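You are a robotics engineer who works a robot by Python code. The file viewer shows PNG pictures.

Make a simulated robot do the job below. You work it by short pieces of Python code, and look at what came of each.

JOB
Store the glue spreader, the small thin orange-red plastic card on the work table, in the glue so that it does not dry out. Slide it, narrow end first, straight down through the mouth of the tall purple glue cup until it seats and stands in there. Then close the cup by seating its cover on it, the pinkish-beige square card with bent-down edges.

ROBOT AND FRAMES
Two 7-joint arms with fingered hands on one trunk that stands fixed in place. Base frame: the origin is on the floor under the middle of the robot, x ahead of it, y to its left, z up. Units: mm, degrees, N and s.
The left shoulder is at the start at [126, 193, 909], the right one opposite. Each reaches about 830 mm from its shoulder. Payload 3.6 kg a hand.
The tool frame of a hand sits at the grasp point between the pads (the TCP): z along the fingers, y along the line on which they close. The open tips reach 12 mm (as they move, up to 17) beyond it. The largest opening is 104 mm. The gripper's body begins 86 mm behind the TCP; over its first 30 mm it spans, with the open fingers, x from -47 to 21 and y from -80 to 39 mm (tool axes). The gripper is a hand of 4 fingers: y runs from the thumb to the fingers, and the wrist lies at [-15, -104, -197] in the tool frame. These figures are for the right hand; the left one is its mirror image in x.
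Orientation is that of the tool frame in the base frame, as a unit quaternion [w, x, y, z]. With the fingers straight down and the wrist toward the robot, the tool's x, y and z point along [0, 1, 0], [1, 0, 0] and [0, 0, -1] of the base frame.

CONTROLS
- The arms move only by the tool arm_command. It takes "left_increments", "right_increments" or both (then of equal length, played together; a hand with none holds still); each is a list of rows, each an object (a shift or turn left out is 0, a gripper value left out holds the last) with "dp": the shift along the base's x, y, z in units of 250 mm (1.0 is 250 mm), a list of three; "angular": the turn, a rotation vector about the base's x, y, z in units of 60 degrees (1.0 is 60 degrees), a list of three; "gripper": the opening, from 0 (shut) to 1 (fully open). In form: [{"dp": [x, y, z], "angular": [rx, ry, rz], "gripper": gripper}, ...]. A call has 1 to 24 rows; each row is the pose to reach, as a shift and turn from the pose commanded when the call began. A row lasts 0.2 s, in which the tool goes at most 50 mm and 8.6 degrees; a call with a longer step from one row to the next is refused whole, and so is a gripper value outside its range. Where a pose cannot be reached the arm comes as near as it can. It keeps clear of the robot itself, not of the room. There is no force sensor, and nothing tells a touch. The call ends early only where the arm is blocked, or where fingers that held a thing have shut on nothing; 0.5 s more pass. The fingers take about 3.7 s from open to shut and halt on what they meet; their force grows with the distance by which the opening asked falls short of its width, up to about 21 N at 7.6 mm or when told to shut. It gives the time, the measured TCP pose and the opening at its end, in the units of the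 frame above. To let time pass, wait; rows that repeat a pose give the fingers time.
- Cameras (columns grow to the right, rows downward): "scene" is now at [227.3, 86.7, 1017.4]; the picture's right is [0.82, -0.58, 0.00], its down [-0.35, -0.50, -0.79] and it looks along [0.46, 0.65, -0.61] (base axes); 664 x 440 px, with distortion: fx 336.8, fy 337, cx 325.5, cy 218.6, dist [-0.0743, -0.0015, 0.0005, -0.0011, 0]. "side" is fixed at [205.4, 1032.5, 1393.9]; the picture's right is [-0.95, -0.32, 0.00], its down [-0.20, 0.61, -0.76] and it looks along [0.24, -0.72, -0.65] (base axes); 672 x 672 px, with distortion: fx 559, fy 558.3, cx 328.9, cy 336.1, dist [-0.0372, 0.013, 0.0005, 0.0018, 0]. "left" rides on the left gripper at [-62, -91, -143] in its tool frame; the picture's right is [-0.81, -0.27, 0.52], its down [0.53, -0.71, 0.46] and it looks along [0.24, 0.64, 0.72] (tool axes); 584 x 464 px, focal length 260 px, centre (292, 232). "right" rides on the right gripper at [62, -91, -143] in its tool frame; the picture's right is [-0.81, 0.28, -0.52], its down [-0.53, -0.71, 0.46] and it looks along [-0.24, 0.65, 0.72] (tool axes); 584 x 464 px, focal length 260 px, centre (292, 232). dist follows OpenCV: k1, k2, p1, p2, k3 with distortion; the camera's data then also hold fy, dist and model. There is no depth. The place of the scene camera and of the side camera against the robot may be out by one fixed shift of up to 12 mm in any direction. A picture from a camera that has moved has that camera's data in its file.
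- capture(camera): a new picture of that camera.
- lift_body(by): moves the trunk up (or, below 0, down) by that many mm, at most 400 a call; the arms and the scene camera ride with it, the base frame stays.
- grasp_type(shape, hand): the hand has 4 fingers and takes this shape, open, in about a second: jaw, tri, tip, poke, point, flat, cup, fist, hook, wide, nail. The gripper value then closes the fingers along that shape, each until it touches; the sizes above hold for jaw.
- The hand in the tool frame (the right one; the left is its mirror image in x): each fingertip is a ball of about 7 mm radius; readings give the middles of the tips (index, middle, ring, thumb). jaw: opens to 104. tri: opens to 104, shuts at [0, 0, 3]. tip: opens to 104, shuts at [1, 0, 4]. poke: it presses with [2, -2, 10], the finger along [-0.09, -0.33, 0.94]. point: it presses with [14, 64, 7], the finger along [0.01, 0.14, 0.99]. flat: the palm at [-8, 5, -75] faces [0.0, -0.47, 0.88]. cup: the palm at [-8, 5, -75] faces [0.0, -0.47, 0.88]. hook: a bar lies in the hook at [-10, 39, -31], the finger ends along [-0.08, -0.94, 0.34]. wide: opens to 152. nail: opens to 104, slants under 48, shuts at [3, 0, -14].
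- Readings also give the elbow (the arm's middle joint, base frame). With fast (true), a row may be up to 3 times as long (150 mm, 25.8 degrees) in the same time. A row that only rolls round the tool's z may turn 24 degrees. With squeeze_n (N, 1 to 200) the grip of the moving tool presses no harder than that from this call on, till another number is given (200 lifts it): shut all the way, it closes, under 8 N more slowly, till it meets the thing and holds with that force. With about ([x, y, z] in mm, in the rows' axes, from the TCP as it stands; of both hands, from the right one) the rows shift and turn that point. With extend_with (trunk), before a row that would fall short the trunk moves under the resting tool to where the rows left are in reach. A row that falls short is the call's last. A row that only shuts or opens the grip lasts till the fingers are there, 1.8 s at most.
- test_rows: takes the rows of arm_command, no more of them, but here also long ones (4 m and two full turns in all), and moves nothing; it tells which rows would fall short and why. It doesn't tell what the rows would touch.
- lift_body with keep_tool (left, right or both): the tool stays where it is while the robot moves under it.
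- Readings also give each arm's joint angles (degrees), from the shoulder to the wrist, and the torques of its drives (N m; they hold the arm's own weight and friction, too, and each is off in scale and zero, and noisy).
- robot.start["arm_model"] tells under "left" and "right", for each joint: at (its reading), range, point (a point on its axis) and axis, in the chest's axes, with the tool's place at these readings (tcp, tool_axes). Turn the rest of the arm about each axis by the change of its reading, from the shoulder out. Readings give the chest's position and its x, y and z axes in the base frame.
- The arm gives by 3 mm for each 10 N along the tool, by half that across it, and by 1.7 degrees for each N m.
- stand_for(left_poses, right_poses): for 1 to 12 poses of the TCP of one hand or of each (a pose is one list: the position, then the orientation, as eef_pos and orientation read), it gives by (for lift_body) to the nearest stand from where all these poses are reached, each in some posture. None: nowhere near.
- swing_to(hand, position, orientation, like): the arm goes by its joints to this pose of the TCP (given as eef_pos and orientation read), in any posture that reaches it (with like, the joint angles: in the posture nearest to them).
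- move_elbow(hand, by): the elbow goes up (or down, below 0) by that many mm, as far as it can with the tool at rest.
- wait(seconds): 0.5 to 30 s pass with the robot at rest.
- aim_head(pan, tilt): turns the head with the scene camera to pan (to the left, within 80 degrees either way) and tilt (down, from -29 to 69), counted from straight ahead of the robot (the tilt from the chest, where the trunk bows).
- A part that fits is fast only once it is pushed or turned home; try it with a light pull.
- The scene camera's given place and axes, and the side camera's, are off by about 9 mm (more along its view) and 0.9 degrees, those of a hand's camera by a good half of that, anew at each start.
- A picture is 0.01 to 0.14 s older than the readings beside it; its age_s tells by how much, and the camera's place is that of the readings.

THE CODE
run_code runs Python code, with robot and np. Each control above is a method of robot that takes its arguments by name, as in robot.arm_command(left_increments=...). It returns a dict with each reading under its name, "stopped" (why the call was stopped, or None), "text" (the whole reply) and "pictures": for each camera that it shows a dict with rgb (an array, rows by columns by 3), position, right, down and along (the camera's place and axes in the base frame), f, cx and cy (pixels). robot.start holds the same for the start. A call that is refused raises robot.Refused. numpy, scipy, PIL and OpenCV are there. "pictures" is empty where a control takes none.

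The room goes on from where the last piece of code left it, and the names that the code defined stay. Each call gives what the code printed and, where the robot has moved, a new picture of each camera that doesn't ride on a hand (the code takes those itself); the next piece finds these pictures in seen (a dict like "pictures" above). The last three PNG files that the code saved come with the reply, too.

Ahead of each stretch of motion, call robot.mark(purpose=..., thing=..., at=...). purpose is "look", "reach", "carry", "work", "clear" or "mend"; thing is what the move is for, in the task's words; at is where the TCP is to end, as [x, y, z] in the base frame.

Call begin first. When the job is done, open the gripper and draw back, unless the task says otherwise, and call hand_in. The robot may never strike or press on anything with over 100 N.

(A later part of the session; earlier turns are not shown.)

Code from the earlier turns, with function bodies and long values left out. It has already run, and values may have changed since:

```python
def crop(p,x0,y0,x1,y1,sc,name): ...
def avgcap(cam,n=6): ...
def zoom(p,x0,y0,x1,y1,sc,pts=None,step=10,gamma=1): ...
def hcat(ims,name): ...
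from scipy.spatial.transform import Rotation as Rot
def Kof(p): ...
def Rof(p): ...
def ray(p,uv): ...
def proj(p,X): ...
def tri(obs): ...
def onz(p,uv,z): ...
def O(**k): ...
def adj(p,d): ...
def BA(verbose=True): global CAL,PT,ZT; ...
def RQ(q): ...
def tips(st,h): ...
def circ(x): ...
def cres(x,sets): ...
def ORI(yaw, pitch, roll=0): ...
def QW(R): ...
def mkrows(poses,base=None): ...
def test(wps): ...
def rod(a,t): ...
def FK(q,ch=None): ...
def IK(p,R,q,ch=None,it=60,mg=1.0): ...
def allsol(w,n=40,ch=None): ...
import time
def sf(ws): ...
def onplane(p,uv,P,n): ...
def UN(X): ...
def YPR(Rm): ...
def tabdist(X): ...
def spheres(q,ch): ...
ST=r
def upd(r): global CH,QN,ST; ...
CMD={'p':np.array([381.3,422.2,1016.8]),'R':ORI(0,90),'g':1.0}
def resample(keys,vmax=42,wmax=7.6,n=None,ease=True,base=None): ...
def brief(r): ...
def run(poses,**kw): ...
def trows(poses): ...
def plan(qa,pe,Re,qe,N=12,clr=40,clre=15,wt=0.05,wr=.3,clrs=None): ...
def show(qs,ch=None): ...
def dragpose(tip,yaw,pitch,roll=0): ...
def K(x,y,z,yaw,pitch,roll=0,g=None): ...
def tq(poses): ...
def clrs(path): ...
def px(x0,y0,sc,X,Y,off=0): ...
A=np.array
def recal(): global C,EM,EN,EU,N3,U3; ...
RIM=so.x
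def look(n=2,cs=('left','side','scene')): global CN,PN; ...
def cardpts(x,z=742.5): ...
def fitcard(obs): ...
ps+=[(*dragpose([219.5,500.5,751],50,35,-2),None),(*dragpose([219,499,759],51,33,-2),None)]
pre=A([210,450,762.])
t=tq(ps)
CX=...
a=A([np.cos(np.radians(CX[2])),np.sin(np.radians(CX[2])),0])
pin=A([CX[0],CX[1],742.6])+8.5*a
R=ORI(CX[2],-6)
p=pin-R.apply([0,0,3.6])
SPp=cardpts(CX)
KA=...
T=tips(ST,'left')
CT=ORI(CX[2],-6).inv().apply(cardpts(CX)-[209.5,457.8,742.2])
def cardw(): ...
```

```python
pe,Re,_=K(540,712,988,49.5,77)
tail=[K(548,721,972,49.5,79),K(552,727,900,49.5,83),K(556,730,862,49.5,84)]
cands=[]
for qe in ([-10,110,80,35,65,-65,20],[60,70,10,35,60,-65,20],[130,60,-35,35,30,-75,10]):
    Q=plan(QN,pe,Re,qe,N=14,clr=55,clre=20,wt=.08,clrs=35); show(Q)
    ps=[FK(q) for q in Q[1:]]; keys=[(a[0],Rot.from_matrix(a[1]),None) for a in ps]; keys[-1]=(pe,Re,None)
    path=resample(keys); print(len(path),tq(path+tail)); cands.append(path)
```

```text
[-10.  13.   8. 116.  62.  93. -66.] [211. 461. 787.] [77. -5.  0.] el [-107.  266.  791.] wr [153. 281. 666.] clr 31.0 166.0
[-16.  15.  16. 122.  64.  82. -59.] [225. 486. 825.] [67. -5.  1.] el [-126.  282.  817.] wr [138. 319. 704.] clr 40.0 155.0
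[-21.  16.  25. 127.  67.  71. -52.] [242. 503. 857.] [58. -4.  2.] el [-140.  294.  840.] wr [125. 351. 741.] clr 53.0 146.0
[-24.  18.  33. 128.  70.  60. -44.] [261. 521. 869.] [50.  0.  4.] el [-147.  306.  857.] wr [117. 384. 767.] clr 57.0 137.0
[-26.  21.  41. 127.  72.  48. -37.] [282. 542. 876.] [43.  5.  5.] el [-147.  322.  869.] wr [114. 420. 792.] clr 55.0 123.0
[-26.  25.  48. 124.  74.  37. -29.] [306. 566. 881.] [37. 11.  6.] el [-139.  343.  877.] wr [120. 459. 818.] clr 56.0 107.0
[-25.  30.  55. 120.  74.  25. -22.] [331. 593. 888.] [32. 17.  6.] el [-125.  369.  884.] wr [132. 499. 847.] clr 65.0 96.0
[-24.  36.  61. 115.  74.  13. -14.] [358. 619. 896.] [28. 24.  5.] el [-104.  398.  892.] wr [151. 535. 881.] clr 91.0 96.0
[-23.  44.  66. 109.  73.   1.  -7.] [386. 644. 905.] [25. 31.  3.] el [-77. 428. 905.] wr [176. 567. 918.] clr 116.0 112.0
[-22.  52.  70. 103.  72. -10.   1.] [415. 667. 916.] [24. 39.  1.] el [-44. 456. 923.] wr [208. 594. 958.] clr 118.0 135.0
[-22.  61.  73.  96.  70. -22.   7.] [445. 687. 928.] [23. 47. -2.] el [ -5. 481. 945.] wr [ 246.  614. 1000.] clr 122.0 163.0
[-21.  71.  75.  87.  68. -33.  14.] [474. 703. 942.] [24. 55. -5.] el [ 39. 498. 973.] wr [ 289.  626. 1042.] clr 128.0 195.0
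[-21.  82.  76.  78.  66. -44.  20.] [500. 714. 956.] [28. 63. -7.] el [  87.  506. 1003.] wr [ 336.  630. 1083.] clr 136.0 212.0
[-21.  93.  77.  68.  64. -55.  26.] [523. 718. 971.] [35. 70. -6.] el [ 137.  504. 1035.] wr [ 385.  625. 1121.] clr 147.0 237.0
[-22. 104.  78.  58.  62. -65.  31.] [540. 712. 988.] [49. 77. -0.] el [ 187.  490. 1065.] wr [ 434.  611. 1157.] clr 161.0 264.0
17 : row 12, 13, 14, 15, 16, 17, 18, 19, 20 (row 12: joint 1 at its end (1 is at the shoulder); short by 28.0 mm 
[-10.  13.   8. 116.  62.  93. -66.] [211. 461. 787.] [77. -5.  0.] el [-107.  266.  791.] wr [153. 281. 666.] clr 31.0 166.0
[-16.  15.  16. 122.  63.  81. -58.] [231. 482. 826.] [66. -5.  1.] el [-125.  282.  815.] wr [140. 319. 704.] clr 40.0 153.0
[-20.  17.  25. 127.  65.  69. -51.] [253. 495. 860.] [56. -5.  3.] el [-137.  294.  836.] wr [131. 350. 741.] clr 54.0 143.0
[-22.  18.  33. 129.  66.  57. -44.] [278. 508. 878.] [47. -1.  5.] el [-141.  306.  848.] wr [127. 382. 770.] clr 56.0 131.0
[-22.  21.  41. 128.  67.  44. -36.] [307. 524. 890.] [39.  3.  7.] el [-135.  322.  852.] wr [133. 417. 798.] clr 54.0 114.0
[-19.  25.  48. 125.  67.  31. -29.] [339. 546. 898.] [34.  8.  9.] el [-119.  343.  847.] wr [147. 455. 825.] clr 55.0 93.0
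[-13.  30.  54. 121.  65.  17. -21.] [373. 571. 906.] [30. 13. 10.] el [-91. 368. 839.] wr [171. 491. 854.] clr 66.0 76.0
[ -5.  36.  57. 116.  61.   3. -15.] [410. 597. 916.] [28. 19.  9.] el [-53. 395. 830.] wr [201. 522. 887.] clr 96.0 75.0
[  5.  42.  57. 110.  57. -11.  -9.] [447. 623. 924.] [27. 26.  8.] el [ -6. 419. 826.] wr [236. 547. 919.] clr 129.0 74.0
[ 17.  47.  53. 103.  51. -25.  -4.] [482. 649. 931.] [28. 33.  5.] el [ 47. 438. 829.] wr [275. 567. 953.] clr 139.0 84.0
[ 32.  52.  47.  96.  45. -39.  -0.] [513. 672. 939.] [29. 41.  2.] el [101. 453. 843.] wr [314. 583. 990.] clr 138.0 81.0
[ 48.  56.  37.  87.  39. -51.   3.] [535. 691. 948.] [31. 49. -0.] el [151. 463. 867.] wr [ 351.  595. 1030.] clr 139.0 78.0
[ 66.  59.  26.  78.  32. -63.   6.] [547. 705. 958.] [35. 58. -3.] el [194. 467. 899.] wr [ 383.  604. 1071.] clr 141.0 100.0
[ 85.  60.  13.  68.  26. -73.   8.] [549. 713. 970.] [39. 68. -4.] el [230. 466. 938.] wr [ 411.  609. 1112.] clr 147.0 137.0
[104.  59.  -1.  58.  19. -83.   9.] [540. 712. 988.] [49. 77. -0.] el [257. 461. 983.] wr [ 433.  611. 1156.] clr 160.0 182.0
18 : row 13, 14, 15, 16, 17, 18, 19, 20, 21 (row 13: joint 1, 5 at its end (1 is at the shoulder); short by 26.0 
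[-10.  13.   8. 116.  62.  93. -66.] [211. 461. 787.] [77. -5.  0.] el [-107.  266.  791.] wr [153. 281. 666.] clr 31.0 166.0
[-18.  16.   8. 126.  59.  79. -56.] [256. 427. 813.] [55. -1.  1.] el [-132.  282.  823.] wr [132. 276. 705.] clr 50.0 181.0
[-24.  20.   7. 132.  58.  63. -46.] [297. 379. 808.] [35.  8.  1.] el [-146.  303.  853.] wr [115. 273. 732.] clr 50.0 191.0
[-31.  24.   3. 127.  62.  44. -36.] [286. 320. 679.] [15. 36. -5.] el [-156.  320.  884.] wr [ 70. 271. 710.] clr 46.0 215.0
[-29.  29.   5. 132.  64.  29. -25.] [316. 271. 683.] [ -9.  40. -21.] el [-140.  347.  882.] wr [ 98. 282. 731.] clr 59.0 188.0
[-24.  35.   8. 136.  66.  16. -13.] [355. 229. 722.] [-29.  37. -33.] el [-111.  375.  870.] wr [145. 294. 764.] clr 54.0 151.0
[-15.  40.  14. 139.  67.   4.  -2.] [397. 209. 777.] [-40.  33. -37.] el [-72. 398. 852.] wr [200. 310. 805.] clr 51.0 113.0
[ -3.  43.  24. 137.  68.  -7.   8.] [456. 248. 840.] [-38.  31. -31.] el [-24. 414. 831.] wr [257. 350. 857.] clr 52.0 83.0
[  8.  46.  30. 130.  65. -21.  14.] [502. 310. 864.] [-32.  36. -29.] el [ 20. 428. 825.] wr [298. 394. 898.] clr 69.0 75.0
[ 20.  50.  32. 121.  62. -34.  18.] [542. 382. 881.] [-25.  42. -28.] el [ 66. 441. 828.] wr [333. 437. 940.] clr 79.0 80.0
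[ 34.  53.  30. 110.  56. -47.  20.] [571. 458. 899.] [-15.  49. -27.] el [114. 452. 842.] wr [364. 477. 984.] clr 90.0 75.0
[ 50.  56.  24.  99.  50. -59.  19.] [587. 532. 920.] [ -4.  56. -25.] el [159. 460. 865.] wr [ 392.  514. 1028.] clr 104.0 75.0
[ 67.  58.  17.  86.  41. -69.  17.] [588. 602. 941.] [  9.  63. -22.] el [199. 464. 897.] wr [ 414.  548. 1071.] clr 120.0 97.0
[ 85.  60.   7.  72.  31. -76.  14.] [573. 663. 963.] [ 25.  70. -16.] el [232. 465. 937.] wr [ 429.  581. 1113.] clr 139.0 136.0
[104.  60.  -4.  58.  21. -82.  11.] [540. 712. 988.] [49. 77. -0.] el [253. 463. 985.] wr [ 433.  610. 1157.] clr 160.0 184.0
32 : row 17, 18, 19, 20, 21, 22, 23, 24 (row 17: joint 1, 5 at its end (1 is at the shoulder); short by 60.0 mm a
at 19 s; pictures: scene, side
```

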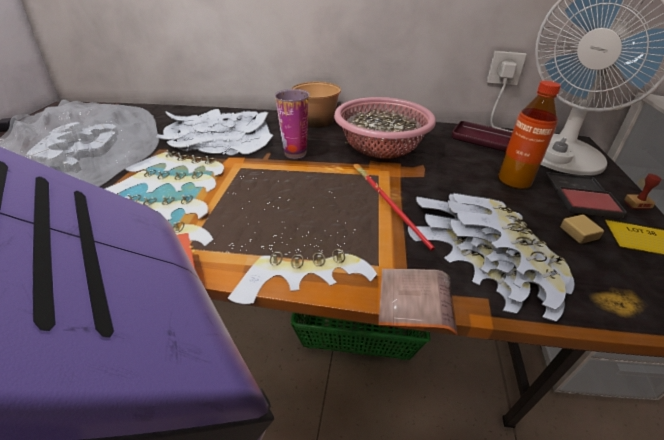

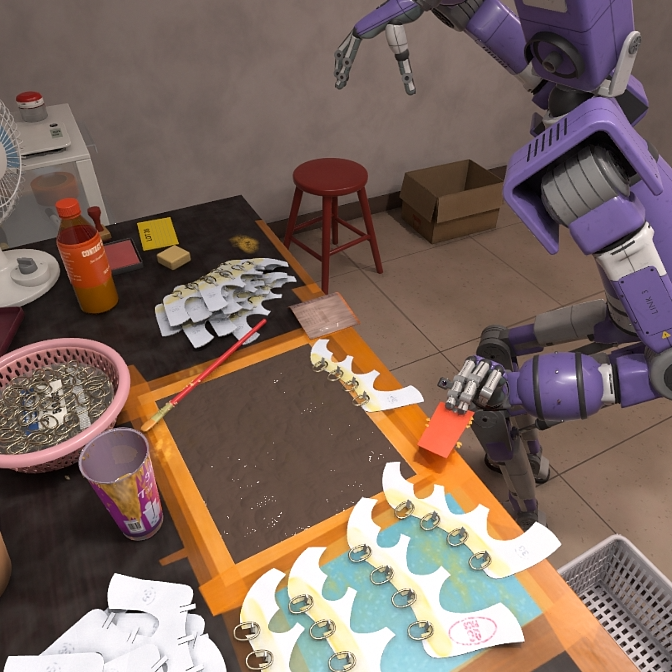

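```python
CUP=RIM[:3].copy()
def cupdist(X):
    X=np.atleast_2d(X); r=np.hypot(*(X[:,:2]-CUP[:2]).T)-39; dz=X[:,2]-CUP[2]
    return np.where((r<0)&(dz<0),np.maximum(r,dz),np.hypot(np.maximum(r,0),np.maximum(dz,0)))
def sim(path,q=None):
    q=QN.copy() if q is None else A(q,float); qs=[];es=[]
    for a_ in path: q,e=IK(a_[0],a_[1],q); qs.append(q); es.append(e)
    return qs,max(es)
res=[];t0=time.time();rng=np.random.default_rng(1);nt=0
while time.time()-t0<50:
    U=rng.uniform
    keys=[K(U(230,290),U(480,530),U(850,885),U(45,68),U(-12,4),U(-5,15)),
          K(U(320,420),U(520,610),U(900,990),U(25,55),U(-8,22),U(-10,25)),
          K(U(440,520),U(590,680),U(960,1040),U(25,55),U(25,50),U(-10,20)),(pe,Re,None)]
    path=resample(keys)
    if min(clrs(path)[2:])<40 or min(cupdist(a[0]+a[1].apply(CT[:2])).min() for a in path)<18: continue
    nt+=1; t=tq(path+tail[:2])
    if t.startswith('every'):
        qs,e=sim(path); L=sum(np.linalg.norm(b[0]-a[0]) for a,b in zip(path,path[1:]))
        cl=min((tabdist(spheres(q,None)[0][-4:,:3])-spheres(q,None)[0][-4:,3]).min() for q in qs)
        res.append((len(path),L,e,cl,keys,qs[-1]))
print(nt,len(res))
res.sort(key=lambda x:x[0]*40+x[1])
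for x in res[:12]: print(x[0],round(x[1]),round(x[2],1),round(x[3]),[(k[0].round().tolist(),YPR(k[1].as_matrix()).round().tolist()) for k in x[4][:3]],x[5].round())
```

```text
261 0
at 19 s; pictures: scene, side
```

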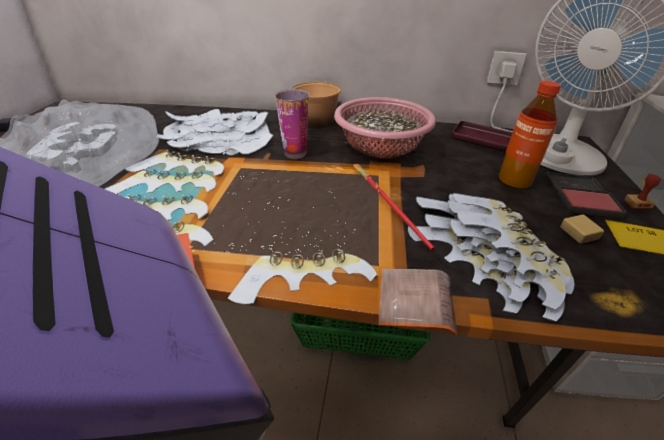

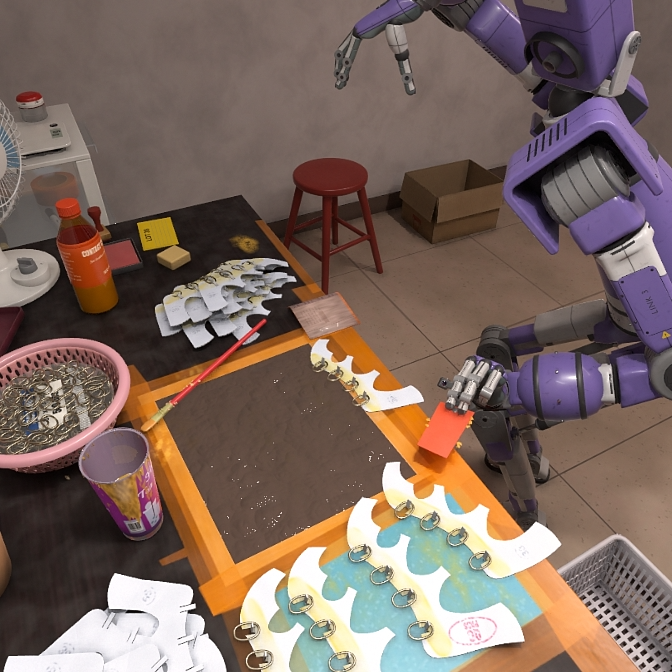

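```python
b0={'p':A([381.3,422.2,1016.8]),'R':ORI(0,90),'g':1.0}
k1=[K(420,440,955,0,65,0,.93),K(405,470,902,14,40,5,.84),K(320,490,862,32,20,8),K(210,478,818,52,14,6)]
qs,e=sim(resample(k1,vmax=10,wmax=2,base=b0),[39.2,79.4,51.3,117.3,89.4,-108.1,20.0]); print(qs[-1],e)
for c in cands[:2]:
    qs,e=sim(resample(c,vmax=10,wmax=2)); show(qs[::5]); print(e)
def tf(poses):
    if len(poses)>24: poses=[poses[i] for i in np.unique(np.linspace(0,len(poses)-1,24).round().astype(int))]
    return robot.test_rows(left_increments=mkrows([(a[0],a[1],None) for a in poses]))['text'].split('\n')[0]
print(tf(cands[0]));print(tf(cands[1]+tail[:1]));print(tf(cands[1]+tail))
print(tf([K(210,478,818,52,14,6),K(320,490,862,32,20,8),K(405,470,902,14,40,5),K(420,440,955,0,65),K(480,600,1000,30,70),(pe,Re,None)]+tail))
```

```text
[  -3.76  -22.     62.48  133.08  163.    -22.95 -140.51] 28.341439471032093
[-11.  13.   8. 116.  62.  92. -65.] [212. 462. 789.] [76. -5.  0.] el [-108.  269.  794.] wr [152. 284. 668.] clr 33.0 165.0
[-19.  21.  14. 123.  68.  86. -60.] [227. 488. 829.] [66. -5.  1.] el [-126.  310.  831.] wr [136. 323. 709.] clr 41.0 148.0
[-27.  27.  22. 127.  74.  80. -54.] [245. 506. 861.] [56. -3.  3.] el [-136.  345.  874.] wr [123. 358. 746.] clr 55.0 136.0
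[-35.  33.  30. 128.  80.  73. -47.] [267. 527. 872.] [48.  2.  4.] el [-137.  373.  914.] wr [115. 394. 775.] clr 57.0 125.0
[-42.  38.  40. 126.  86.  65. -38.] [293. 553. 879.] [40.  8.  6.] el [-130.  399.  952.] wr [116. 438. 804.] clr 54.0 113.0
[-49.  43.  51. 121.  91.  54. -29.] [324. 585. 886.] [33. 15.  6.] el [-114.  423.  985.] wr [128. 488. 839.] clr 62.0 108.0
[-55.  48.  64. 115.  95.  40. -20.] [358. 619. 896.] [28. 24.  5.] el [ -91.  444. 1011.] wr [151. 536. 882.] clr 92.0 119.0
[-59.  54.  76. 107.  99.  24. -13.] [395. 651. 908.] [25. 33.  3.] el [ -62.  463. 1029.] wr [185. 577. 930.] clr 117.0 150.0
[-65.  61.  88.  99. 121.   8. -26.] [432. 679. 923.] [23. 43. -1.] el [ -25.  481. 1043.] wr [229. 606. 981.] clr 120.0 191.0
[-65.  68.  92.  89. 163.   0. -65.] [463. 702. 929.] [20. 46. -5.] el [  11.  494. 1038.] wr [261. 633. 996.] clr 124.0 201.0
[-65.  74.  93.  81. 163.  -2. -62.] [489. 719. 932.] [18. 45. -9.] el [  40.  501. 1032.] wr [286. 650. 996.] clr 127.0 199.0
[-65.  78.  94.  77. 163.   0. -60.] [510. 729. 935.] [ 19.  43. -12.] el [  62.  505. 1028.] wr [308. 654. 994.] clr 131.0 196.0
[-65.  80.  94.  77. 163.   6. -59.] [525. 730. 939.] [ 21.  41. -13.] el [  73.  506. 1025.] wr [325. 645. 991.] clr 138.0 194.0
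148.48910510391136
[-11.  13.   8. 116.  62.  92. -65.] [213. 462. 789.] [76. -5.  0.] el [-108.  269.  793.] wr [153. 284. 668.] clr 33.0 164.0
[-18.  21.  13. 123.  66.  86. -61.] [232. 483. 827.] [66. -5.  1.] el [-123.  309.  827.] wr [139. 320. 705.] clr 40.0 148.0
[-25.  27.  20. 127.  71.  80. -56.] [254. 495. 861.] [56. -5.  3.] el [-131.  345.  865.] wr [131. 351. 742.] clr 54.0 134.0
[-32.  33.  28. 129.  77.  74. -49.] [280. 509. 879.] [46. -1.  5.] el [-130.  376.  903.] wr [127. 384. 772.] clr 56.0 121.0
[-39.  39.  38. 128.  82.  65. -42.] [313. 527. 891.] [38.  4.  8.] el [-120.  404.  938.] wr [135. 425. 803.] clr 54.0 107.0
[-43.  45.  49. 123.  89.  55. -36.] [353. 556. 901.] [32. 10. 10.] el [-100.  431.  965.] wr [156. 470. 837.] clr 57.0 97.0
[-46.  51.  58. 118.  95.  44. -32.] [393. 584. 911.] [29. 17. 10.] el [-76. 452. 981.] wr [186. 508. 871.] clr 81.0 102.0
[-47.  57.  66. 112. 106.  32. -34.] [433. 613. 921.] [27. 23.  9.] el [-46. 471. 991.] wr [222. 538. 907.] clr 116.0 122.0
[-52.  65.  76. 105. 126.  24. -44.] [473. 642. 929.] [28. 31.  6.] el [  -7.  489. 1009.] wr [265. 562. 944.] clr 140.0 154.0
[-65.  73.  92.  96. 162.  18. -70.] [510. 669. 938.] [29. 40.  3.] el [  36.  500. 1032.] wr [310. 581. 985.] clr 138.0 191.0
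[-65.  78.  93.  87. 163.  14. -68.] [532. 694. 937.] [27. 41. -2.] el [  64.  505. 1027.] wr [332. 606. 986.] clr 137.0 190.0
[-65.  81.  94.  81. 163.  11. -65.] [542. 712. 936.] [25. 41. -5.] el [  80.  506. 1024.] wr [342. 623. 985.] clr 136.0 189.0
[-65.  83.  94.  77. 163.   9. -62.] [542. 724. 936.] [24. 41. -9.] el [  86.  507. 1022.] wr [343. 634. 986.] clr 135.0 189.0
[-65.  81.  94.  77. 163.   9. -59.] [534. 728. 939.] [ 22.  41. -13.] el [  80.  506. 1024.] wr [335. 638. 988.] clr 138.0 191.0
148.48910510391138
left hand would fall short: row 12, 13, 14, 15, 16, 17 (row 12: joint 1 at its end (1 is at the shoulder); short by 28.0 mm and 6.0 degrees; another posture of the arm reaches the last pose; with extend_with the robot looks for a place from which the rows are in reach)
left hand would fall short: row 13, 14, 15, 16, 17, 18, 19 (row 13: joint 1, 5 at its end (1 is at the shoulder); short by 26.0 mm and 8.0 degrees; another posture of the arm reaches the last pose; with extend_with the robot looks for a place from which the rows are in reach)
left hand would fall short: row 13, 14, 15, 16, 17, 18, 19, 20, 21 (row 13: joint 1, 5 at its end (1 is at the shoulder); short by 26.0 mm and 8.0 degrees; another posture of the arm reaches the last pose; with extend_with the robot looks for a place from which the rows are in reach)
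left hand would fall short: row 4, 5, 6, 7, 8, 9 (row 4: joint 1, 5 at its end (1 is at the shoulder); short by 46.0 mm and 20.0 degrees; another posture of the arm reaches the last pose; with extend_with the robot looks for a place from which the rows are in reach)
at 19 s; pictures: scene, side
```

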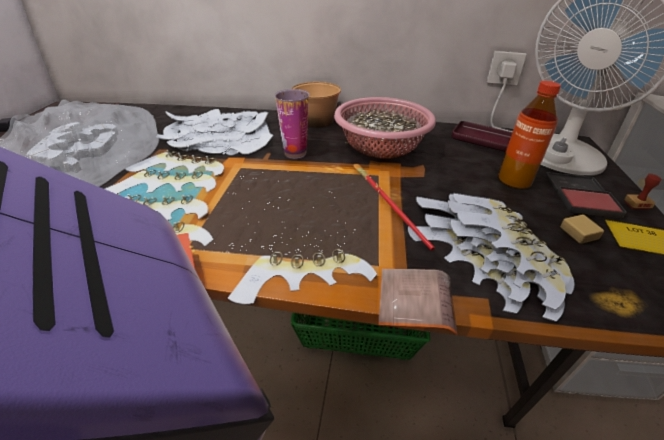

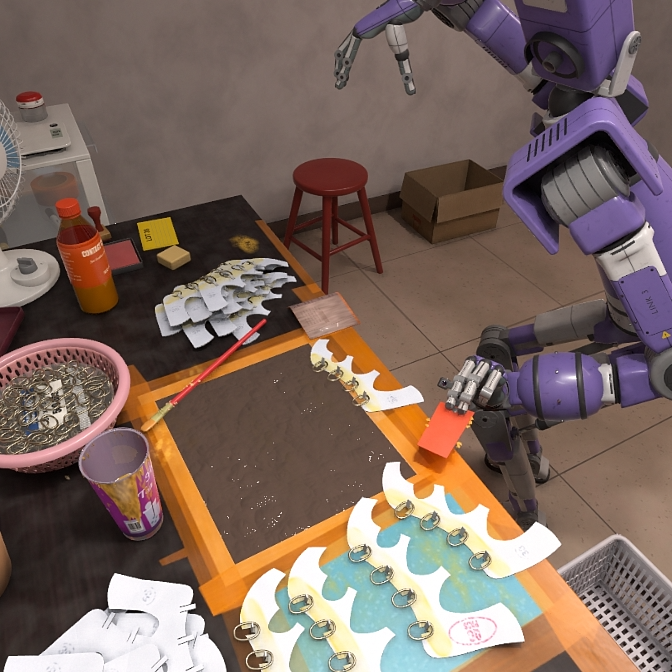

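```python
keysA=[K(226,484,836,66,-6,1),K(262,510,885,52,-5,4),K(320,545,930,42,0,5)]
pathA=resample(keysA); print(clrs(pathA),tq(pathA)); qs,e=sim(resample(keysA,vmax=10,wmax=2)); show(qs[::4]+[qs[-1]])
def swingshow(qa,qe):
    Qs=[qa+(qe-qa)*t for t in np.linspace(0,1,11)]; show(Qs)
    print('cup',[round(cupdist(FK(q)[0]+(FK(q)[1]@CT.T).T).min()) for q in Qs])
pe,Re,_=K(532,703,995,49.5,74)
for like in ([-10,104,65,58,62,-65,31],[30,80,45,58,50,-70,25],[60,70,25,58,40,-75,20]):
    qe,e=IK(pe,Re,like); swingshow(qs[-1],qe)
```

```text
[39, 48, 57, 54, 61, 64] every row is in reach
[-11.  13.   8. 117.  62.  93. -65.] [212. 461. 790.] [76. -5.  0.] el [-108.  269.  794.] wr [152. 283. 668.] clr 34.0 165.0
[-17.  19.  13. 122.  65.  88. -62.] [222. 479. 825.] [69. -6.  1.] el [-124.  300.  823.] wr [139. 312. 701.] clr 45.0 154.0
[-23.  24.  18. 126.  69.  84. -57.] [237. 494. 856.] [61. -6.  2.] el [-132.  331.  854.] wr [130. 342. 732.] clr 53.0 140.0
[-29.  30.  25. 128.  74.  78. -53.] [260. 508. 883.] [53. -5.  4.] el [-133.  360.  886.] wr [129. 373. 762.] clr 55.0 125.0
[-33.  34.  33. 130.  80.  72. -50.] [285. 525. 906.] [47. -3.  5.] el [-127.  383.  909.] wr [138. 401. 793.] clr 57.0 113.0
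[-35.  39.  41. 129.  87.  66. -47.] [316. 542. 927.] [42. -0.  5.] el [-115.  404.  925.] wr [154. 427. 823.] clr 64.0 104.0
[-35.  39.  42. 129.  88.  65. -47.] [320. 545. 930.] [42. -0.  5.] el [-113.  407.  927.] wr [157. 431. 827.] clr 64.0 103.0
[-35.  39.  42. 129.  88.  65. -47.] [320. 545. 930.] [42. -0.  5.] el [-113.  407.  927.] wr [157. 431. 827.] clr 64.0 103.0
[-32.  46.  45. 123.  85.  52. -39.] [379. 540. 914.] [31.  6.  9.] el [-87. 430. 927.] wr [185. 462. 833.] clr 48.0 79.0
[-30.  52.  47. 117.  83.  39. -30.] [428. 540. 895.] [22. 14. 12.] el [-58. 451. 930.] wr [216. 492. 846.] clr 55.0 69.0
[-27.  58.  49. 110.  80.  26. -22.] [469. 548. 879.] [17. 23. 14.] el [-29. 469. 937.] wr [247. 520. 865.] clr 74.0 78.0
[-25.  64.  51. 104.  77.  13. -14.] [501. 564. 868.] [16. 33. 14.] el [  2. 483. 946.] wr [279. 544. 891.] clr 77.0 100.0
[-22.  70.  53.  98.  74.   0.  -5.] [525. 587. 865.] [17. 42. 14.] el [ 32. 494. 959.] wr [311. 564. 924.] clr 63.0 127.0
[-20.  76.  56.  92.  71. -13.   3.] [542. 615. 873.] [21. 51. 13.] el [ 61. 502. 975.] wr [340. 580. 963.] clr 62.0 156.0
[-17.  82.  58.  85.  68. -26.  11.] [550. 644. 891.] [27. 58. 12.] el [ 90. 506. 994.] wr [ 366.  591. 1006.] clr 74.0 188.0
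[-15.  88.  60.  79.  65. -39.  20.] [552. 671. 919.] [35. 64. 10.] el [ 117.  506. 1015.] wr [ 389.  597. 1054.] clr 97.0 219.0
[-12.  94.  62.  73.  62. -52.  28.] [545. 691. 954.] [43. 70.  7.] el [ 142.  503. 1039.] wr [ 407.  599. 1104.] clr 130.0 240.0
[-10. 100.  65.  67.  59. -64.  36.] [532. 703. 995.] [50. 74.  0.] el [ 164.  496. 1064.] wr [ 420.  595. 1156.] clr 169.0 264.0
cup [186, 140, 117, 105, 91, 70, 44, 15, -12, -9, 29]
[-35.  39.  42. 129.  88.  65. -47.] [320. 545. 930.] [42. -0.  5.] el [-113.  407.  927.] wr [157. 431. 827.] clr 64.0 103.0
[-29.  46.  40. 123.  87.  53. -38.] [388. 529. 898.] [29.  7.  5.] el [-79. 432. 917.] wr [193. 450. 820.] clr 37.0 70.0
[-24.  53.  38. 117.  85.  41. -29.] [445. 514. 868.] [17. 16.  4.] el [-43. 454. 914.] wr [231. 470. 821.] clr 31.0 48.0
[-19.  60.  35. 110.  84.  29. -20.] [492. 503. 841.] [ 9. 25.  2.] el [ -6. 472. 919.] wr [269. 489. 830.] clr 40.0 47.0
[-13.  67.  33. 104.  82.  17. -12.] [529. 502. 822.] [ 2. 35.  0.] el [ 30. 487. 930.] wr [307. 508. 848.] clr 28.0 63.0
[-8. 74. 30. 98. 81.  5. -3.] [557. 514. 812.] [-1. 45. -3.] el [ 64. 497. 949.] wr [343. 527. 876.] clr 7.0 89.0
[-2. 81. 28. 92. 79. -6.  6.] [575. 539. 815.] [-0. 54. -5.] el [ 94. 504. 973.] wr [374. 546. 914.] clr 1.0 123.0
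[  3.  88.  26.  85.  78. -18.  15.] [583. 575. 834.] [ 5. 63. -6.] el [ 119.  506. 1003.] wr [400. 563. 962.] clr 14.0 167.0
[  9.  94.  23.  79.  76. -30.  24.] [580. 619. 871.] [16. 69. -5.] el [ 138.  504. 1037.] wr [ 417.  577. 1019.] clr 47.0 215.0
[ 14. 101.  21.  73.  75. -42.  33.] [564. 663. 926.] [33. 73. -1.] el [ 150.  497. 1074.] wr [ 425.  588. 1084.] clr 100.0 267.0
[ 20. 108.  19.  67.  73. -54.  42.] [532. 703. 995.] [49. 74. -0.] el [ 155.  487. 1112.] wr [ 420.  595. 1156.] clr 169.0 313.0
cup [186, 143, 143, 160, 172, 157, 132, 97, 55, 6, 29]
[-35.  39.  42. 129.  88.  65. -47.] [320. 545. 930.] [42. -0.  5.] el [-113.  407.  927.] wr [157. 431. 827.] clr 64.0 103.0
[-22.  42.  37. 123.  83.  50. -40.] [391. 523. 902.] [30.  4.  5.] el [-77. 417. 885.] wr [202. 441. 814.] clr 31.0 61.0
[ -8.  45.  31. 117.  77.  36. -34.] [459. 499. 881.] [20.  9.  6.] el [-33. 426. 854.] wr [252. 451. 811.] clr 21.0 29.0
[  5.  48.  26. 110.  72.  21. -27.] [521. 480. 866.] [12. 16.  7.] el [ 15. 435. 836.] wr [303. 461. 822.] clr 32.0 20.0
[ 18.  51.  20. 104.  66.   7. -20.] [574. 472. 858.] [ 8. 24.  8.] el [ 63. 443. 832.] wr [351. 473. 846.] clr 55.0 27.0
[ 32.  54.  15.  98.  60.  -8. -13.] [616. 481. 859.] [ 7. 33. 10.] el [109. 451. 840.] wr [393. 486. 881.] clr 68.0 50.0
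[ 45.  57.   9.  92.  55. -22.  -6.] [643. 509. 871.] [11. 42. 11.] el [149. 459. 859.] wr [427. 501. 928.] clr 69.0 73.0
[ 58.  60.   4.  85.  49. -37.   0.] [651. 552. 894.] [19. 50. 12.] el [180. 465. 886.] wr [448. 520. 982.] clr 83.0 89.0
[ 72.  63.  -1.  79.  44. -51.   7.] [635. 604. 925.] [30. 58. 12.] el [201. 472. 919.] wr [ 454.  542. 1041.] clr 108.0 118.0
[ 85.  66.  -7.  73.  38. -66.  14.] [595. 658. 962.] [41. 66.  9.] el [212. 478. 953.] wr [ 445.  567. 1100.] clr 139.0 153.0
[ 98.  69. -12.  67.  32. -80.  21.] [532. 703. 995.] [50. 74.  0.] el [213. 483. 987.] wr [ 420.  595. 1156.] clr 169.0 186.0
cup [186, 145, 150, 180, 200, 196, 178, 143, 96, 20, 29]
at 19 s; pictures: scene, side
```

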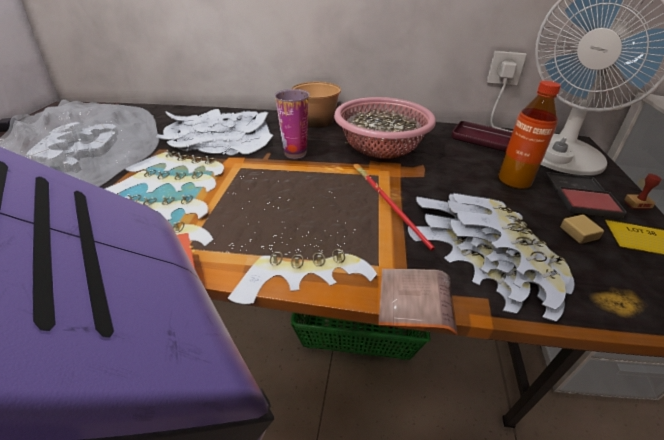

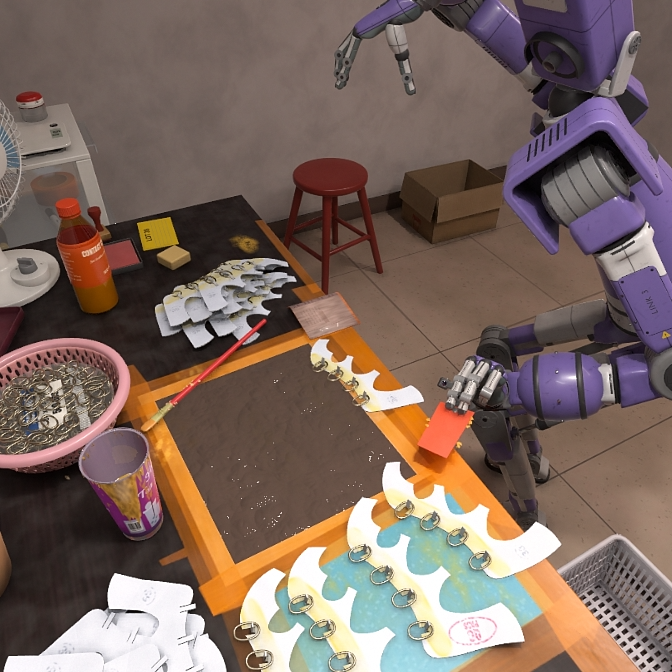

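```python
keysA=[K(226,484,838,66,-6,1),K(262,510,890,52,-4,4),K(315,545,935,42,3,5),K(365,575,960,35,13,6)]
pathA=resample(keysA); t=tq(pathA); print(clrs(pathA),t)
if t.startswith('every'):
    r=run(pathA)
    for k,like in [(K(450,612,1000,34,42,4),[0,70,65,105,65,-25,5]),(K(450,612,1000,34,42,4),[15,65,55,105,60,-30,5]),(K(460,620,1005,38,50,3),[15,70,55,100,60,-40,10])]:
        qe,e=IK(k[0],k[1],like); swingshow(QN,qe); qs,e=sim(resample([(pe,Re,None)]+tail,vmax=10,wmax=2,base={'p':k[0],'R':k[1],'g':0}),qe); print(qs[-1],e)
```

```text
[39, 48, 60, 60, 69, 83, 102, 117] every row is in reach
t 21.2 stopped None pos [363.1, 574.4, 959.9] cmd [365. 575. 960.] ypr [34.93 13.05  6.06] gap 0.1
 tips [[-10.1, 5.6, 4.0], [9.2, 5.4, 3.1], [24.4, -3.9, -64.9], [0.4, -6.6, 3.5]] 
 q [-46.1, 44.4, 63.5, 129.2, 108.6, 46.1, -45.6] el [-103.8, 430.0, 981.7] tq [-2.47, 0.54, 6.7, 0.46, -0.31, 1.19, -0.23] chest [81.4, 0.8, 1029.7]
[-46.  44.  64. 129. 109.  46. -46.] [363. 576. 960.] [35. 13.  6.] el [-104.  430.  980.] wr [172. 473. 905.] clr 118.0 139.0
[-41.  46.  64. 128. 101.  37. -38.] [393. 546. 967.] [26. 13.  6.] el [-95. 435. 964.] wr [187. 477. 913.] clr 124.0 136.0
[-36.  47.  64. 127.  94.  27. -31.] [416. 522. 970.] [18. 15.  8.] el [-85. 439. 950.] wr [200. 482. 923.] clr 133.0 135.0
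[-31.  48.  65. 126.  87.  17. -24.] [434. 504. 969.] [13. 18.  9.] el [-73. 443. 936.] wr [213. 486. 935.] clr 145.0 137.0
[-26.  49.  65. 125.  80.   8. -16.] [448. 495. 967.] [10. 22. 10.] el [-60. 448. 925.] wr [225. 489. 949.] clr 159.0 141.0
[-21.  51.  65. 124.  73.  -2.  -9.] [459. 496. 964.] [10. 27. 11.] el [-47. 452. 914.] wr [235. 493. 964.] clr 172.0 143.0
[-16.  52.  66. 123.  66. -11.  -2.] [467. 506. 963.] [12. 31. 12.] el [-33. 456. 906.] wr [244. 497. 980.] clr 174.0 145.0
[-11.  53.  66. 122.  59. -21.   6.] [471. 524. 966.] [16. 35. 12.] el [-19. 459. 899.] wr [251. 500. 998.] clr 172.0 148.0
[ -6.  54.  67. 121.  52. -30.  13.] [470. 550. 973.] [21. 38. 11.] el [ -4. 463. 894.] wr [ 255.  504. 1016.] clr 175.0 154.0
[ -1.  56.  67. 120.  44. -40.  20.] [463. 580. 984.] [27. 41.  8.] el [ 11. 466. 890.] wr [ 258.  507. 1035.] clr 184.0 153.0
[  4.  57.  67. 119.  37. -50.  27.] [ 450.  612. 1000.] [34. 42.  4.] el [ 25. 470. 889.] wr [ 259.  510. 1055.] clr 198.0 143.0
cup [142, 142, 155, 169, 175, 172, 159, 138, 112, 90, 84]
[-29.37 111.6   52.74  41.24  89.13 -46.56  26.67] 0.20611837075121855
[-46.  44.  64. 129. 109.  46. -46.] [363. 576. 960.] [35. 13.  6.] el [-104.  430.  980.] wr [172. 473. 905.] clr 118.0 139.0
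[-40.  45.  63. 128. 102.  36. -39.] [392. 547. 967.] [26. 13.  7.] el [-95. 434. 960.] wr [187. 477. 913.] clr 124.0 134.0
[-34.  46.  63. 127.  94.  26. -32.] [416. 523. 971.] [19. 15.  8.] el [-84. 437. 941.] wr [201. 481. 922.] clr 132.0 133.0
[-28.  47.  63. 126.  87.  16. -26.] [434. 506. 971.] [14. 17. 10.] el [-71. 440. 924.] wr [214. 485. 934.] clr 144.0 133.0
[-22.  48.  63. 125.  80.   6. -19.] [449. 497. 970.] [11. 21. 11.] el [-57. 444. 909.] wr [226. 489. 948.] clr 157.0 137.0
[-16.  49.  63. 124.  73.  -4. -13.] [460. 498. 968.] [11. 25. 12.] el [-41. 447. 896.] wr [237. 492. 963.] clr 171.0 135.0
[-10.  50.  63. 123.  66. -14.  -6.] [469. 508. 968.] [13. 29. 13.] el [-24. 450. 885.] wr [245. 496. 979.] clr 181.0 135.0
[ -4.  51.  63. 122.  59. -24.   0.] [473. 527. 971.] [17. 33. 13.] el [ -7. 453. 876.] wr [252. 499. 997.] clr 179.0 137.0
[  2.  52.  63. 121.  52. -34.   7.] [472. 552. 977.] [22. 37. 12.] el [ 11. 456. 870.] wr [ 257.  503. 1016.] clr 182.0 138.0
[  8.  53.  63. 120.  45. -44.  13.] [464. 581. 987.] [28. 40.  9.] el [ 29. 459. 865.] wr [ 259.  506. 1035.] clr 188.0 130.0
[ 15.  54.  63. 119.  38. -54.  20.] [ 450.  612. 1000.] [34. 42.  4.] el [ 48. 462. 863.] wr [ 259.  510. 1055.] clr 198.0 118.0
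cup [142, 142, 154, 167, 173, 169, 156, 135, 110, 90, 84]
[-25.   113.11  42.46  41.26  95.39 -44.14  26.55] 0.21762776268172923
[-46.  44.  64. 129. 109.  46. -46.] [363. 576. 960.] [35. 13.  6.] el [-104.  430.  980.] wr [172. 473. 905.] clr 118.0 139.0
[-40.  46.  63. 128. 102.  35. -38.] [399. 543. 963.] [24. 14.  6.] el [-92. 437. 961.] wr [191. 478. 912.] clr 123.0 133.0
[-34.  48.  63. 126.  94.  24. -31.] [427. 516. 962.] [16. 17.  7.] el [-77. 443. 945.] wr [209. 482. 923.] clr 133.0 131.0
[-28.  50.  63. 125.  87.  13. -23.] [448. 497. 959.] [11. 21.  9.] el [-61. 449. 930.] wr [226. 486. 936.] clr 146.0 134.0
[-22.  52.  63. 123.  80.   2. -16.] [466. 488. 955.] [ 8. 26. 10.] el [-44. 455. 919.] wr [242. 490. 952.] clr 161.0 137.0
[-16.  54.  63. 122.  73.  -9.  -9.] [479. 490. 951.] [ 8. 32. 11.] el [-25. 461. 910.] wr [256. 494. 970.] clr 161.0 139.0
[-10.  56.  63. 120.  66. -20.  -1.] [487. 503. 951.] [11. 37. 12.] el [ -7. 466. 904.] wr [267. 498. 991.] clr 155.0 144.0
[ -4.  58.  62. 119.  59. -31.   6.] [491. 525. 956.] [16. 42. 12.] el [ 11. 471. 900.] wr [ 276.  501. 1013.] clr 155.0 151.0
[  2.  60.  62. 117.  52. -42.  14.] [489. 554. 967.] [23. 45. 11.] el [ 30. 476. 899.] wr [ 282.  504. 1037.] clr 162.0 146.0
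[  7.  62.  62. 116.  45. -53.  21.] [479. 587. 984.] [31. 48.  8.] el [ 47. 480. 901.] wr [ 285.  507. 1063.] clr 176.0 138.0
[ 13.  63.  62. 114.  38. -64.  28.] [ 460.  620. 1005.] [38. 50.  3.] el [ 63. 484. 905.] wr [ 285.  509. 1090.] clr 195.0 134.0
cup [142, 139, 155, 171, 179, 175, 159, 133, 104, 81, 81]
[-26.59 112.48  46.36  41.25  92.92 -45.08  26.64] 0.2640609876782268
at 21 s; pictures: scene, side
```

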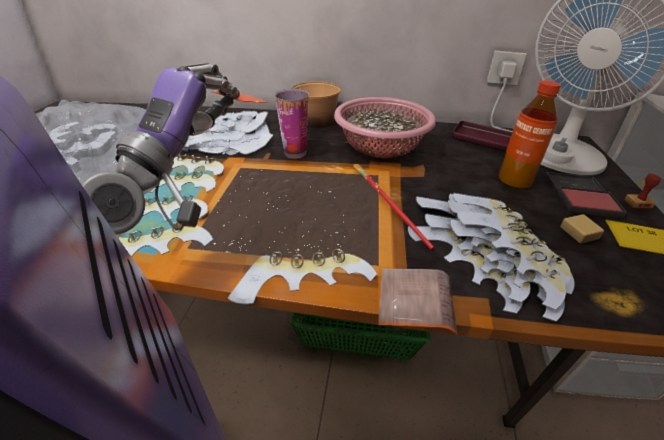

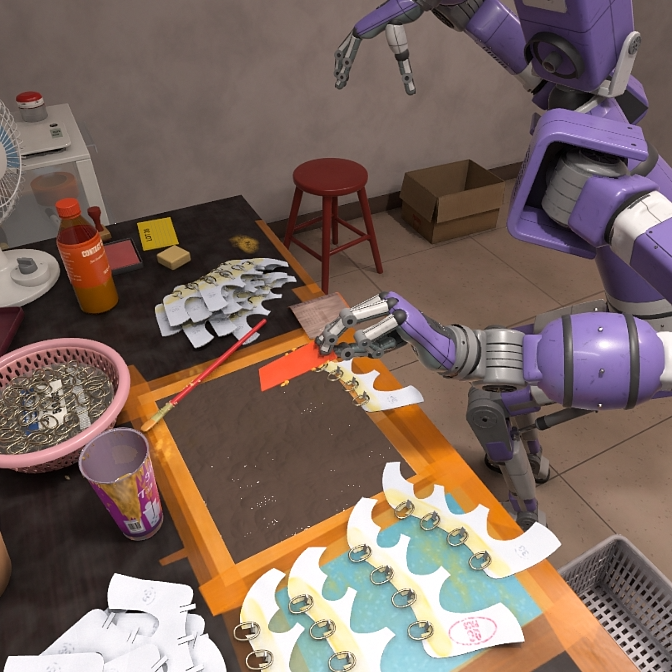

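```python
look(3); P3=PN; C3=CN; ST3=ST; T=tips(ST,'left')
zoom(CN['side'],250,270,470,400,7,pts=proj(CN['side'],np.r_[T,cardw()])).save('a.png')
hcat([zoom(CN['scene'],140,50,280,140,7,pts=proj(CN['scene'],np.r_[T,cardw()])),zoom(CN['left'],230,200,390,360,4,pts=proj(CN['left'],np.r_[T,cardw()]))],'b.png')
for k,like in [(K(465,640,995,27,45,2),[-20,75,70,100,70,-25,5]),(K(470,645,1000,30,52,0),[-20,80,75,95,70,-35,10]),(K(480,650,1005,35,58,0),[-20,85,75,90,65,-45,15])]:
    qe,e=IK(k[0],k[1],like); swingshow(QN,qe); qs,e=sim(resample([(pe,Re,None)]+tail,vmax=10,wmax=2,base={'p':k[0],'R':k[1],'g':0}),qe); print(qs[-1],e)
```

```text
[-46.  44.  64. 129. 109.  46. -46.] [363. 576. 960.] [35. 13.  6.] el [-104.  430.  980.] wr [172. 473. 905.] clr 118.0 139.0
[-43.  46.  65. 127. 103.  38. -39.] [390. 559. 966.] [27. 14.  7.] el [-94. 437. 972.] wr [186. 484. 914.] clr 124.0 137.0
[-40.  48.  66. 125.  97.  30. -32.] [413. 545. 969.] [21. 16.  8.] el [-83. 444. 964.] wr [199. 494. 925.] clr 134.0 137.0
[-37.  50.  68. 122.  92.  21. -25.] [431. 537. 969.] [16. 19.  8.] el [-72. 451. 958.] wr [212. 504. 937.] clr 147.0 141.0
[-34.  52.  69. 120.  86.  13. -18.] [446. 534. 968.] [13. 23.  9.] el [-60. 457. 953.] wr [224. 513. 951.] clr 161.0 148.0
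[-31.  54.  71. 118.  81.   5. -11.] [458. 538. 967.] [12. 27.  9.] el [-48. 462. 949.] wr [235. 522. 966.] clr 176.0 155.0
[-28.  56.  72. 116.  75.  -3.  -4.] [467. 549. 967.] [13. 31.  9.] el [-36. 468. 946.] wr [244. 531. 983.] clr 177.0 159.0
[-25.  58.  73. 113.  70. -11.   3.] [472. 565. 969.] [15. 36.  8.] el [-24. 473. 944.] wr [ 252.  539. 1001.] clr 174.0 166.0
[-22.  60.  75. 111.  64. -20.  10.] [474. 587. 974.] [18. 39.  7.] el [-12. 478. 943.] wr [ 259.  546. 1020.] clr 175.0 175.0
[-19.  62.  76. 109.  59. -28.  17.] [472. 612. 983.] [22. 42.  5.] el [  0. 482. 944.] wr [ 264.  553. 1040.] clr 180.0 185.0
[-16.  64.  78. 106.  53. -36.  24.] [465. 640. 995.] [27. 45.  2.] el [ 12. 486. 946.] wr [ 267.  560. 1061.] clr 190.0 186.0
cup [142, 134, 135, 137, 136, 130, 118, 100, 81, 64, 59]
[-38.34 109.91  71.15  41.22  79.58 -50.43  26.14] 0.2946997848942769
[-46.  44.  64. 129. 109.  46. -46.] [363. 576. 960.] [35. 13.  6.] el [-104.  430.  980.] wr [172. 473. 905.] clr 118.0 139.0
[-43.  47.  65. 127. 103.  37. -38.] [395. 556. 964.] [26. 15.  7.] el [-92. 439. 973.] wr [188. 485. 915.] clr 126.0 137.0
[-40.  49.  67. 124.  97.  27. -31.] [420. 541. 965.] [19. 18.  8.] el [-79. 448. 967.] wr [204. 496. 928.] clr 138.0 139.0
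[-38.  52.  69. 122.  92.  18. -23.] [441. 531. 964.] [14. 22.  9.] el [-65. 456. 962.] wr [219. 506. 943.] clr 152.0 145.0
[-35.  54.  71. 119.  86.   9. -16.] [457. 529. 961.] [12. 27.  9.] el [-51. 463. 959.] wr [234. 516. 959.] clr 169.0 154.0
[-32.  57.  72. 117.  81.  -0.  -9.] [469. 534. 959.] [11. 32.  9.] el [-37. 470. 957.] wr [247. 524. 978.] clr 169.0 161.0
[-29.  59.  74. 114.  75. -10.  -1.] [478. 547. 959.] [12. 37.  9.] el [-23. 476. 956.] wr [258. 532. 998.] clr 163.0 169.0
[-26.  62.  76. 112.  69. -19.   6.] [483. 566. 963.] [15. 42.  8.] el [ -9. 482. 956.] wr [ 268.  539. 1019.] clr 161.0 180.0
[-23.  64.  78. 109.  64. -28.  14.] [483. 590. 971.] [19. 46.  6.] el [  5. 487. 958.] wr [ 276.  546. 1042.] clr 164.0 192.0
[-21.  67.  79. 107.  58. -38.  21.] [479. 617. 983.] [24. 50.  4.] el [ 19. 492. 962.] wr [ 282.  551. 1066.] clr 174.0 195.0
[-18.  69.  81. 104.  53. -47.  29.] [ 470.  645. 1000.] [30. 52.  0.] el [ 32. 496. 966.] wr [ 286.  556. 1091.] clr 188.0 194.0
cup [142, 132, 134, 138, 138, 131, 117, 97, 75, 59, 60]
[-40.65 109.68  75.58  41.21  77.49 -51.29  25.91] 0.27875341713763757
[-46.  44.  64. 129. 109.  46. -46.] [363. 576. 960.] [35. 13.  6.] el [-104.  430.  980.] wr [172. 473. 905.] clr 118.0 139.0
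[-43.  48.  65. 126. 103.  36. -38.] [399. 554. 962.] [25. 15.  7.] el [-89. 441. 973.] wr [191. 486. 916.] clr 126.0 136.0
[-40.  51.  67. 123.  97.  25. -30.] [428. 537. 960.] [18. 19.  8.] el [-73. 452. 967.] wr [210. 498. 929.] clr 139.0 138.0
[-37.  54.  69. 121.  91.  15. -22.] [452. 527. 956.] [13. 24.  9.] el [-56. 461. 963.] wr [229. 508. 945.] clr 155.0 146.0
[-34.  57.  71. 118.  86.   5. -14.] [470. 525. 951.] [10. 30.  9.] el [-39. 470. 961.] wr [246. 518. 963.] clr 163.0 156.0
[-31.  60.  72. 115.  80.  -5.  -7.] [483. 532. 948.] [10. 36.  9.] el [-22. 478. 960.] wr [263. 526. 984.] clr 153.0 164.0
[-28.  63.  74. 112.  74. -16.   1.] [493. 547. 949.] [12. 42.  9.] el [ -5. 484. 962.] wr [ 277.  534. 1007.] clr 146.0 175.0
[-25.  66.  76. 109.  68. -26.   9.] [497. 568. 954.] [16. 48.  8.] el [ 12. 490. 965.] wr [ 290.  540. 1032.] clr 147.0 190.0
[-22.  69.  78. 106.  63. -36.  17.] [497. 594. 966.] [22. 52.  7.] el [ 29. 495. 970.] wr [ 300.  545. 1059.] clr 154.0 198.0
[-19.  73.  79. 103.  57. -47.  25.] [492. 622. 983.] [28. 56.  4.] el [ 45. 500. 976.] wr [ 308.  549. 1088.] clr 168.0 197.0
[-16.  76.  81. 100.  51. -57.  32.] [ 480.  650. 1005.] [35. 58. -0.] el [ 60. 503. 984.] wr [ 313.  552. 1117.] clr 188.0 200.0
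cup [142, 130, 133, 138, 139, 131, 115, 93, 68, 52, 59]
[-40.19 109.72  74.7   41.22  77.9  -51.13  25.96] 0.2797349562850286
at 21 s; pictures: a.png, b.png
```

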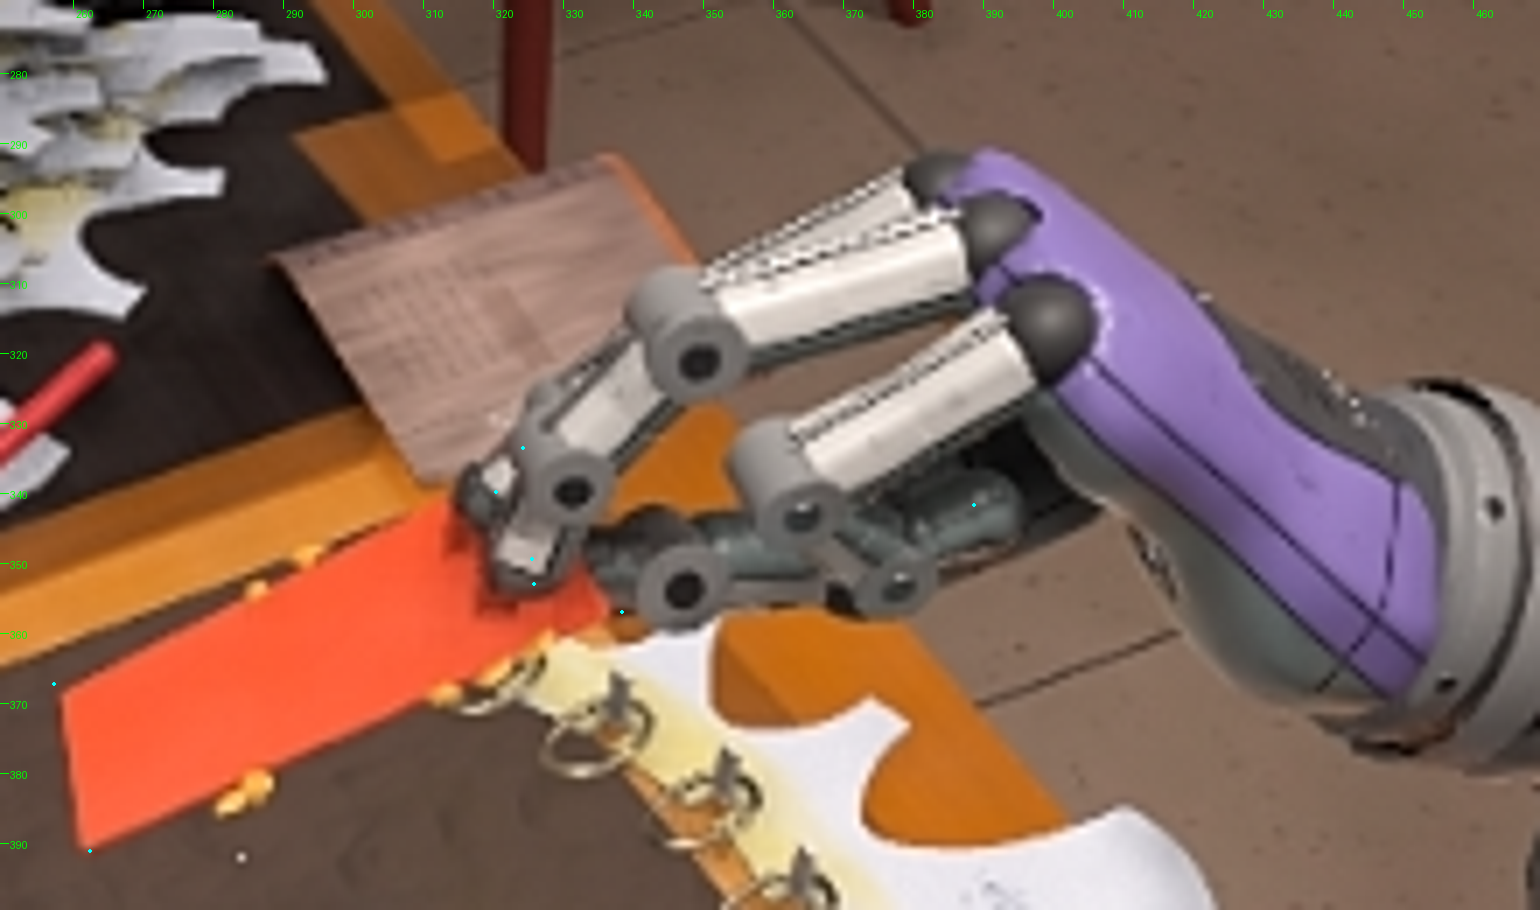

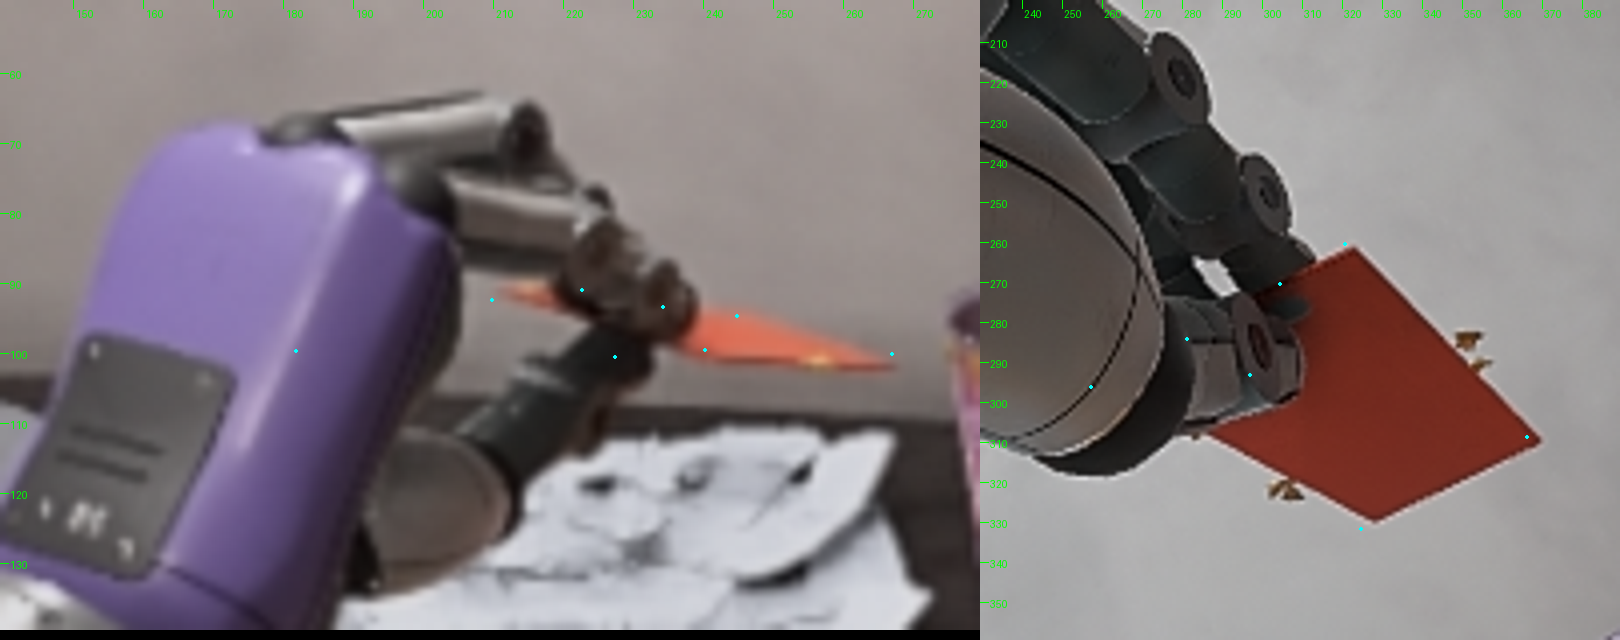

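```python
def swing(k,like):
    qe,e=IK(k[0],k[1],like)
    r=robot.swing_to(hand='left',position=list(map(float,k[0])),orientation=QW(k[1]),like=list(map(float,qe)))
    CMD.update(p=A(k[0],float),R=k[1]); upd(r); brief(r); return r
r=swing(K(465,638,1000,28,46,2),[-14,72,70,100,68,-27,5])
keys=[K(512,682,1005,40,64,1),K(548,721,985,49.5,77)]
path=resample(keys,vmax=25,wmax=7); t=tf(path); print(t,[round(cupdist(a[0]+a[1].apply(CT)).min()) for a in path])
if t.startswith('every') and not r['stopped']:
    r=run(path); look(3); T=tips(ST,'left'); rimc=circ(RIM)[::40]
    zoom(CN['left'],200,200,460,440,5,step=20,pts=proj(CN['left'],np.r_[T,cardw(),rimc])).save('a.png')
    hcat([zoom(CN['scene'],240,0,350,170,6,pts=proj(CN['scene'],np.r_[T,cardw(),rimc])),zoom(CN['side'],20,300,200,550,4,step=20,pts=proj(CN['side'],np.r_[T,cardw(),rimc]))],'b.png')
```

```text
Traceback (most recent call last):
  File "code32", line 6, in <module>
    r=swing(K(465,638,1000,28,46,2),[-14,72,70,100,68,-27,5])
  File "code32", line 4, in swing
    r=robot.swing_to(hand='left',position=list(map(float,k[0])),orientation=QW(k[1]),like=list(map(float,qe)))
Refused: it found no way there; nothing moved
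at 21 s; pictures: scene, side
```

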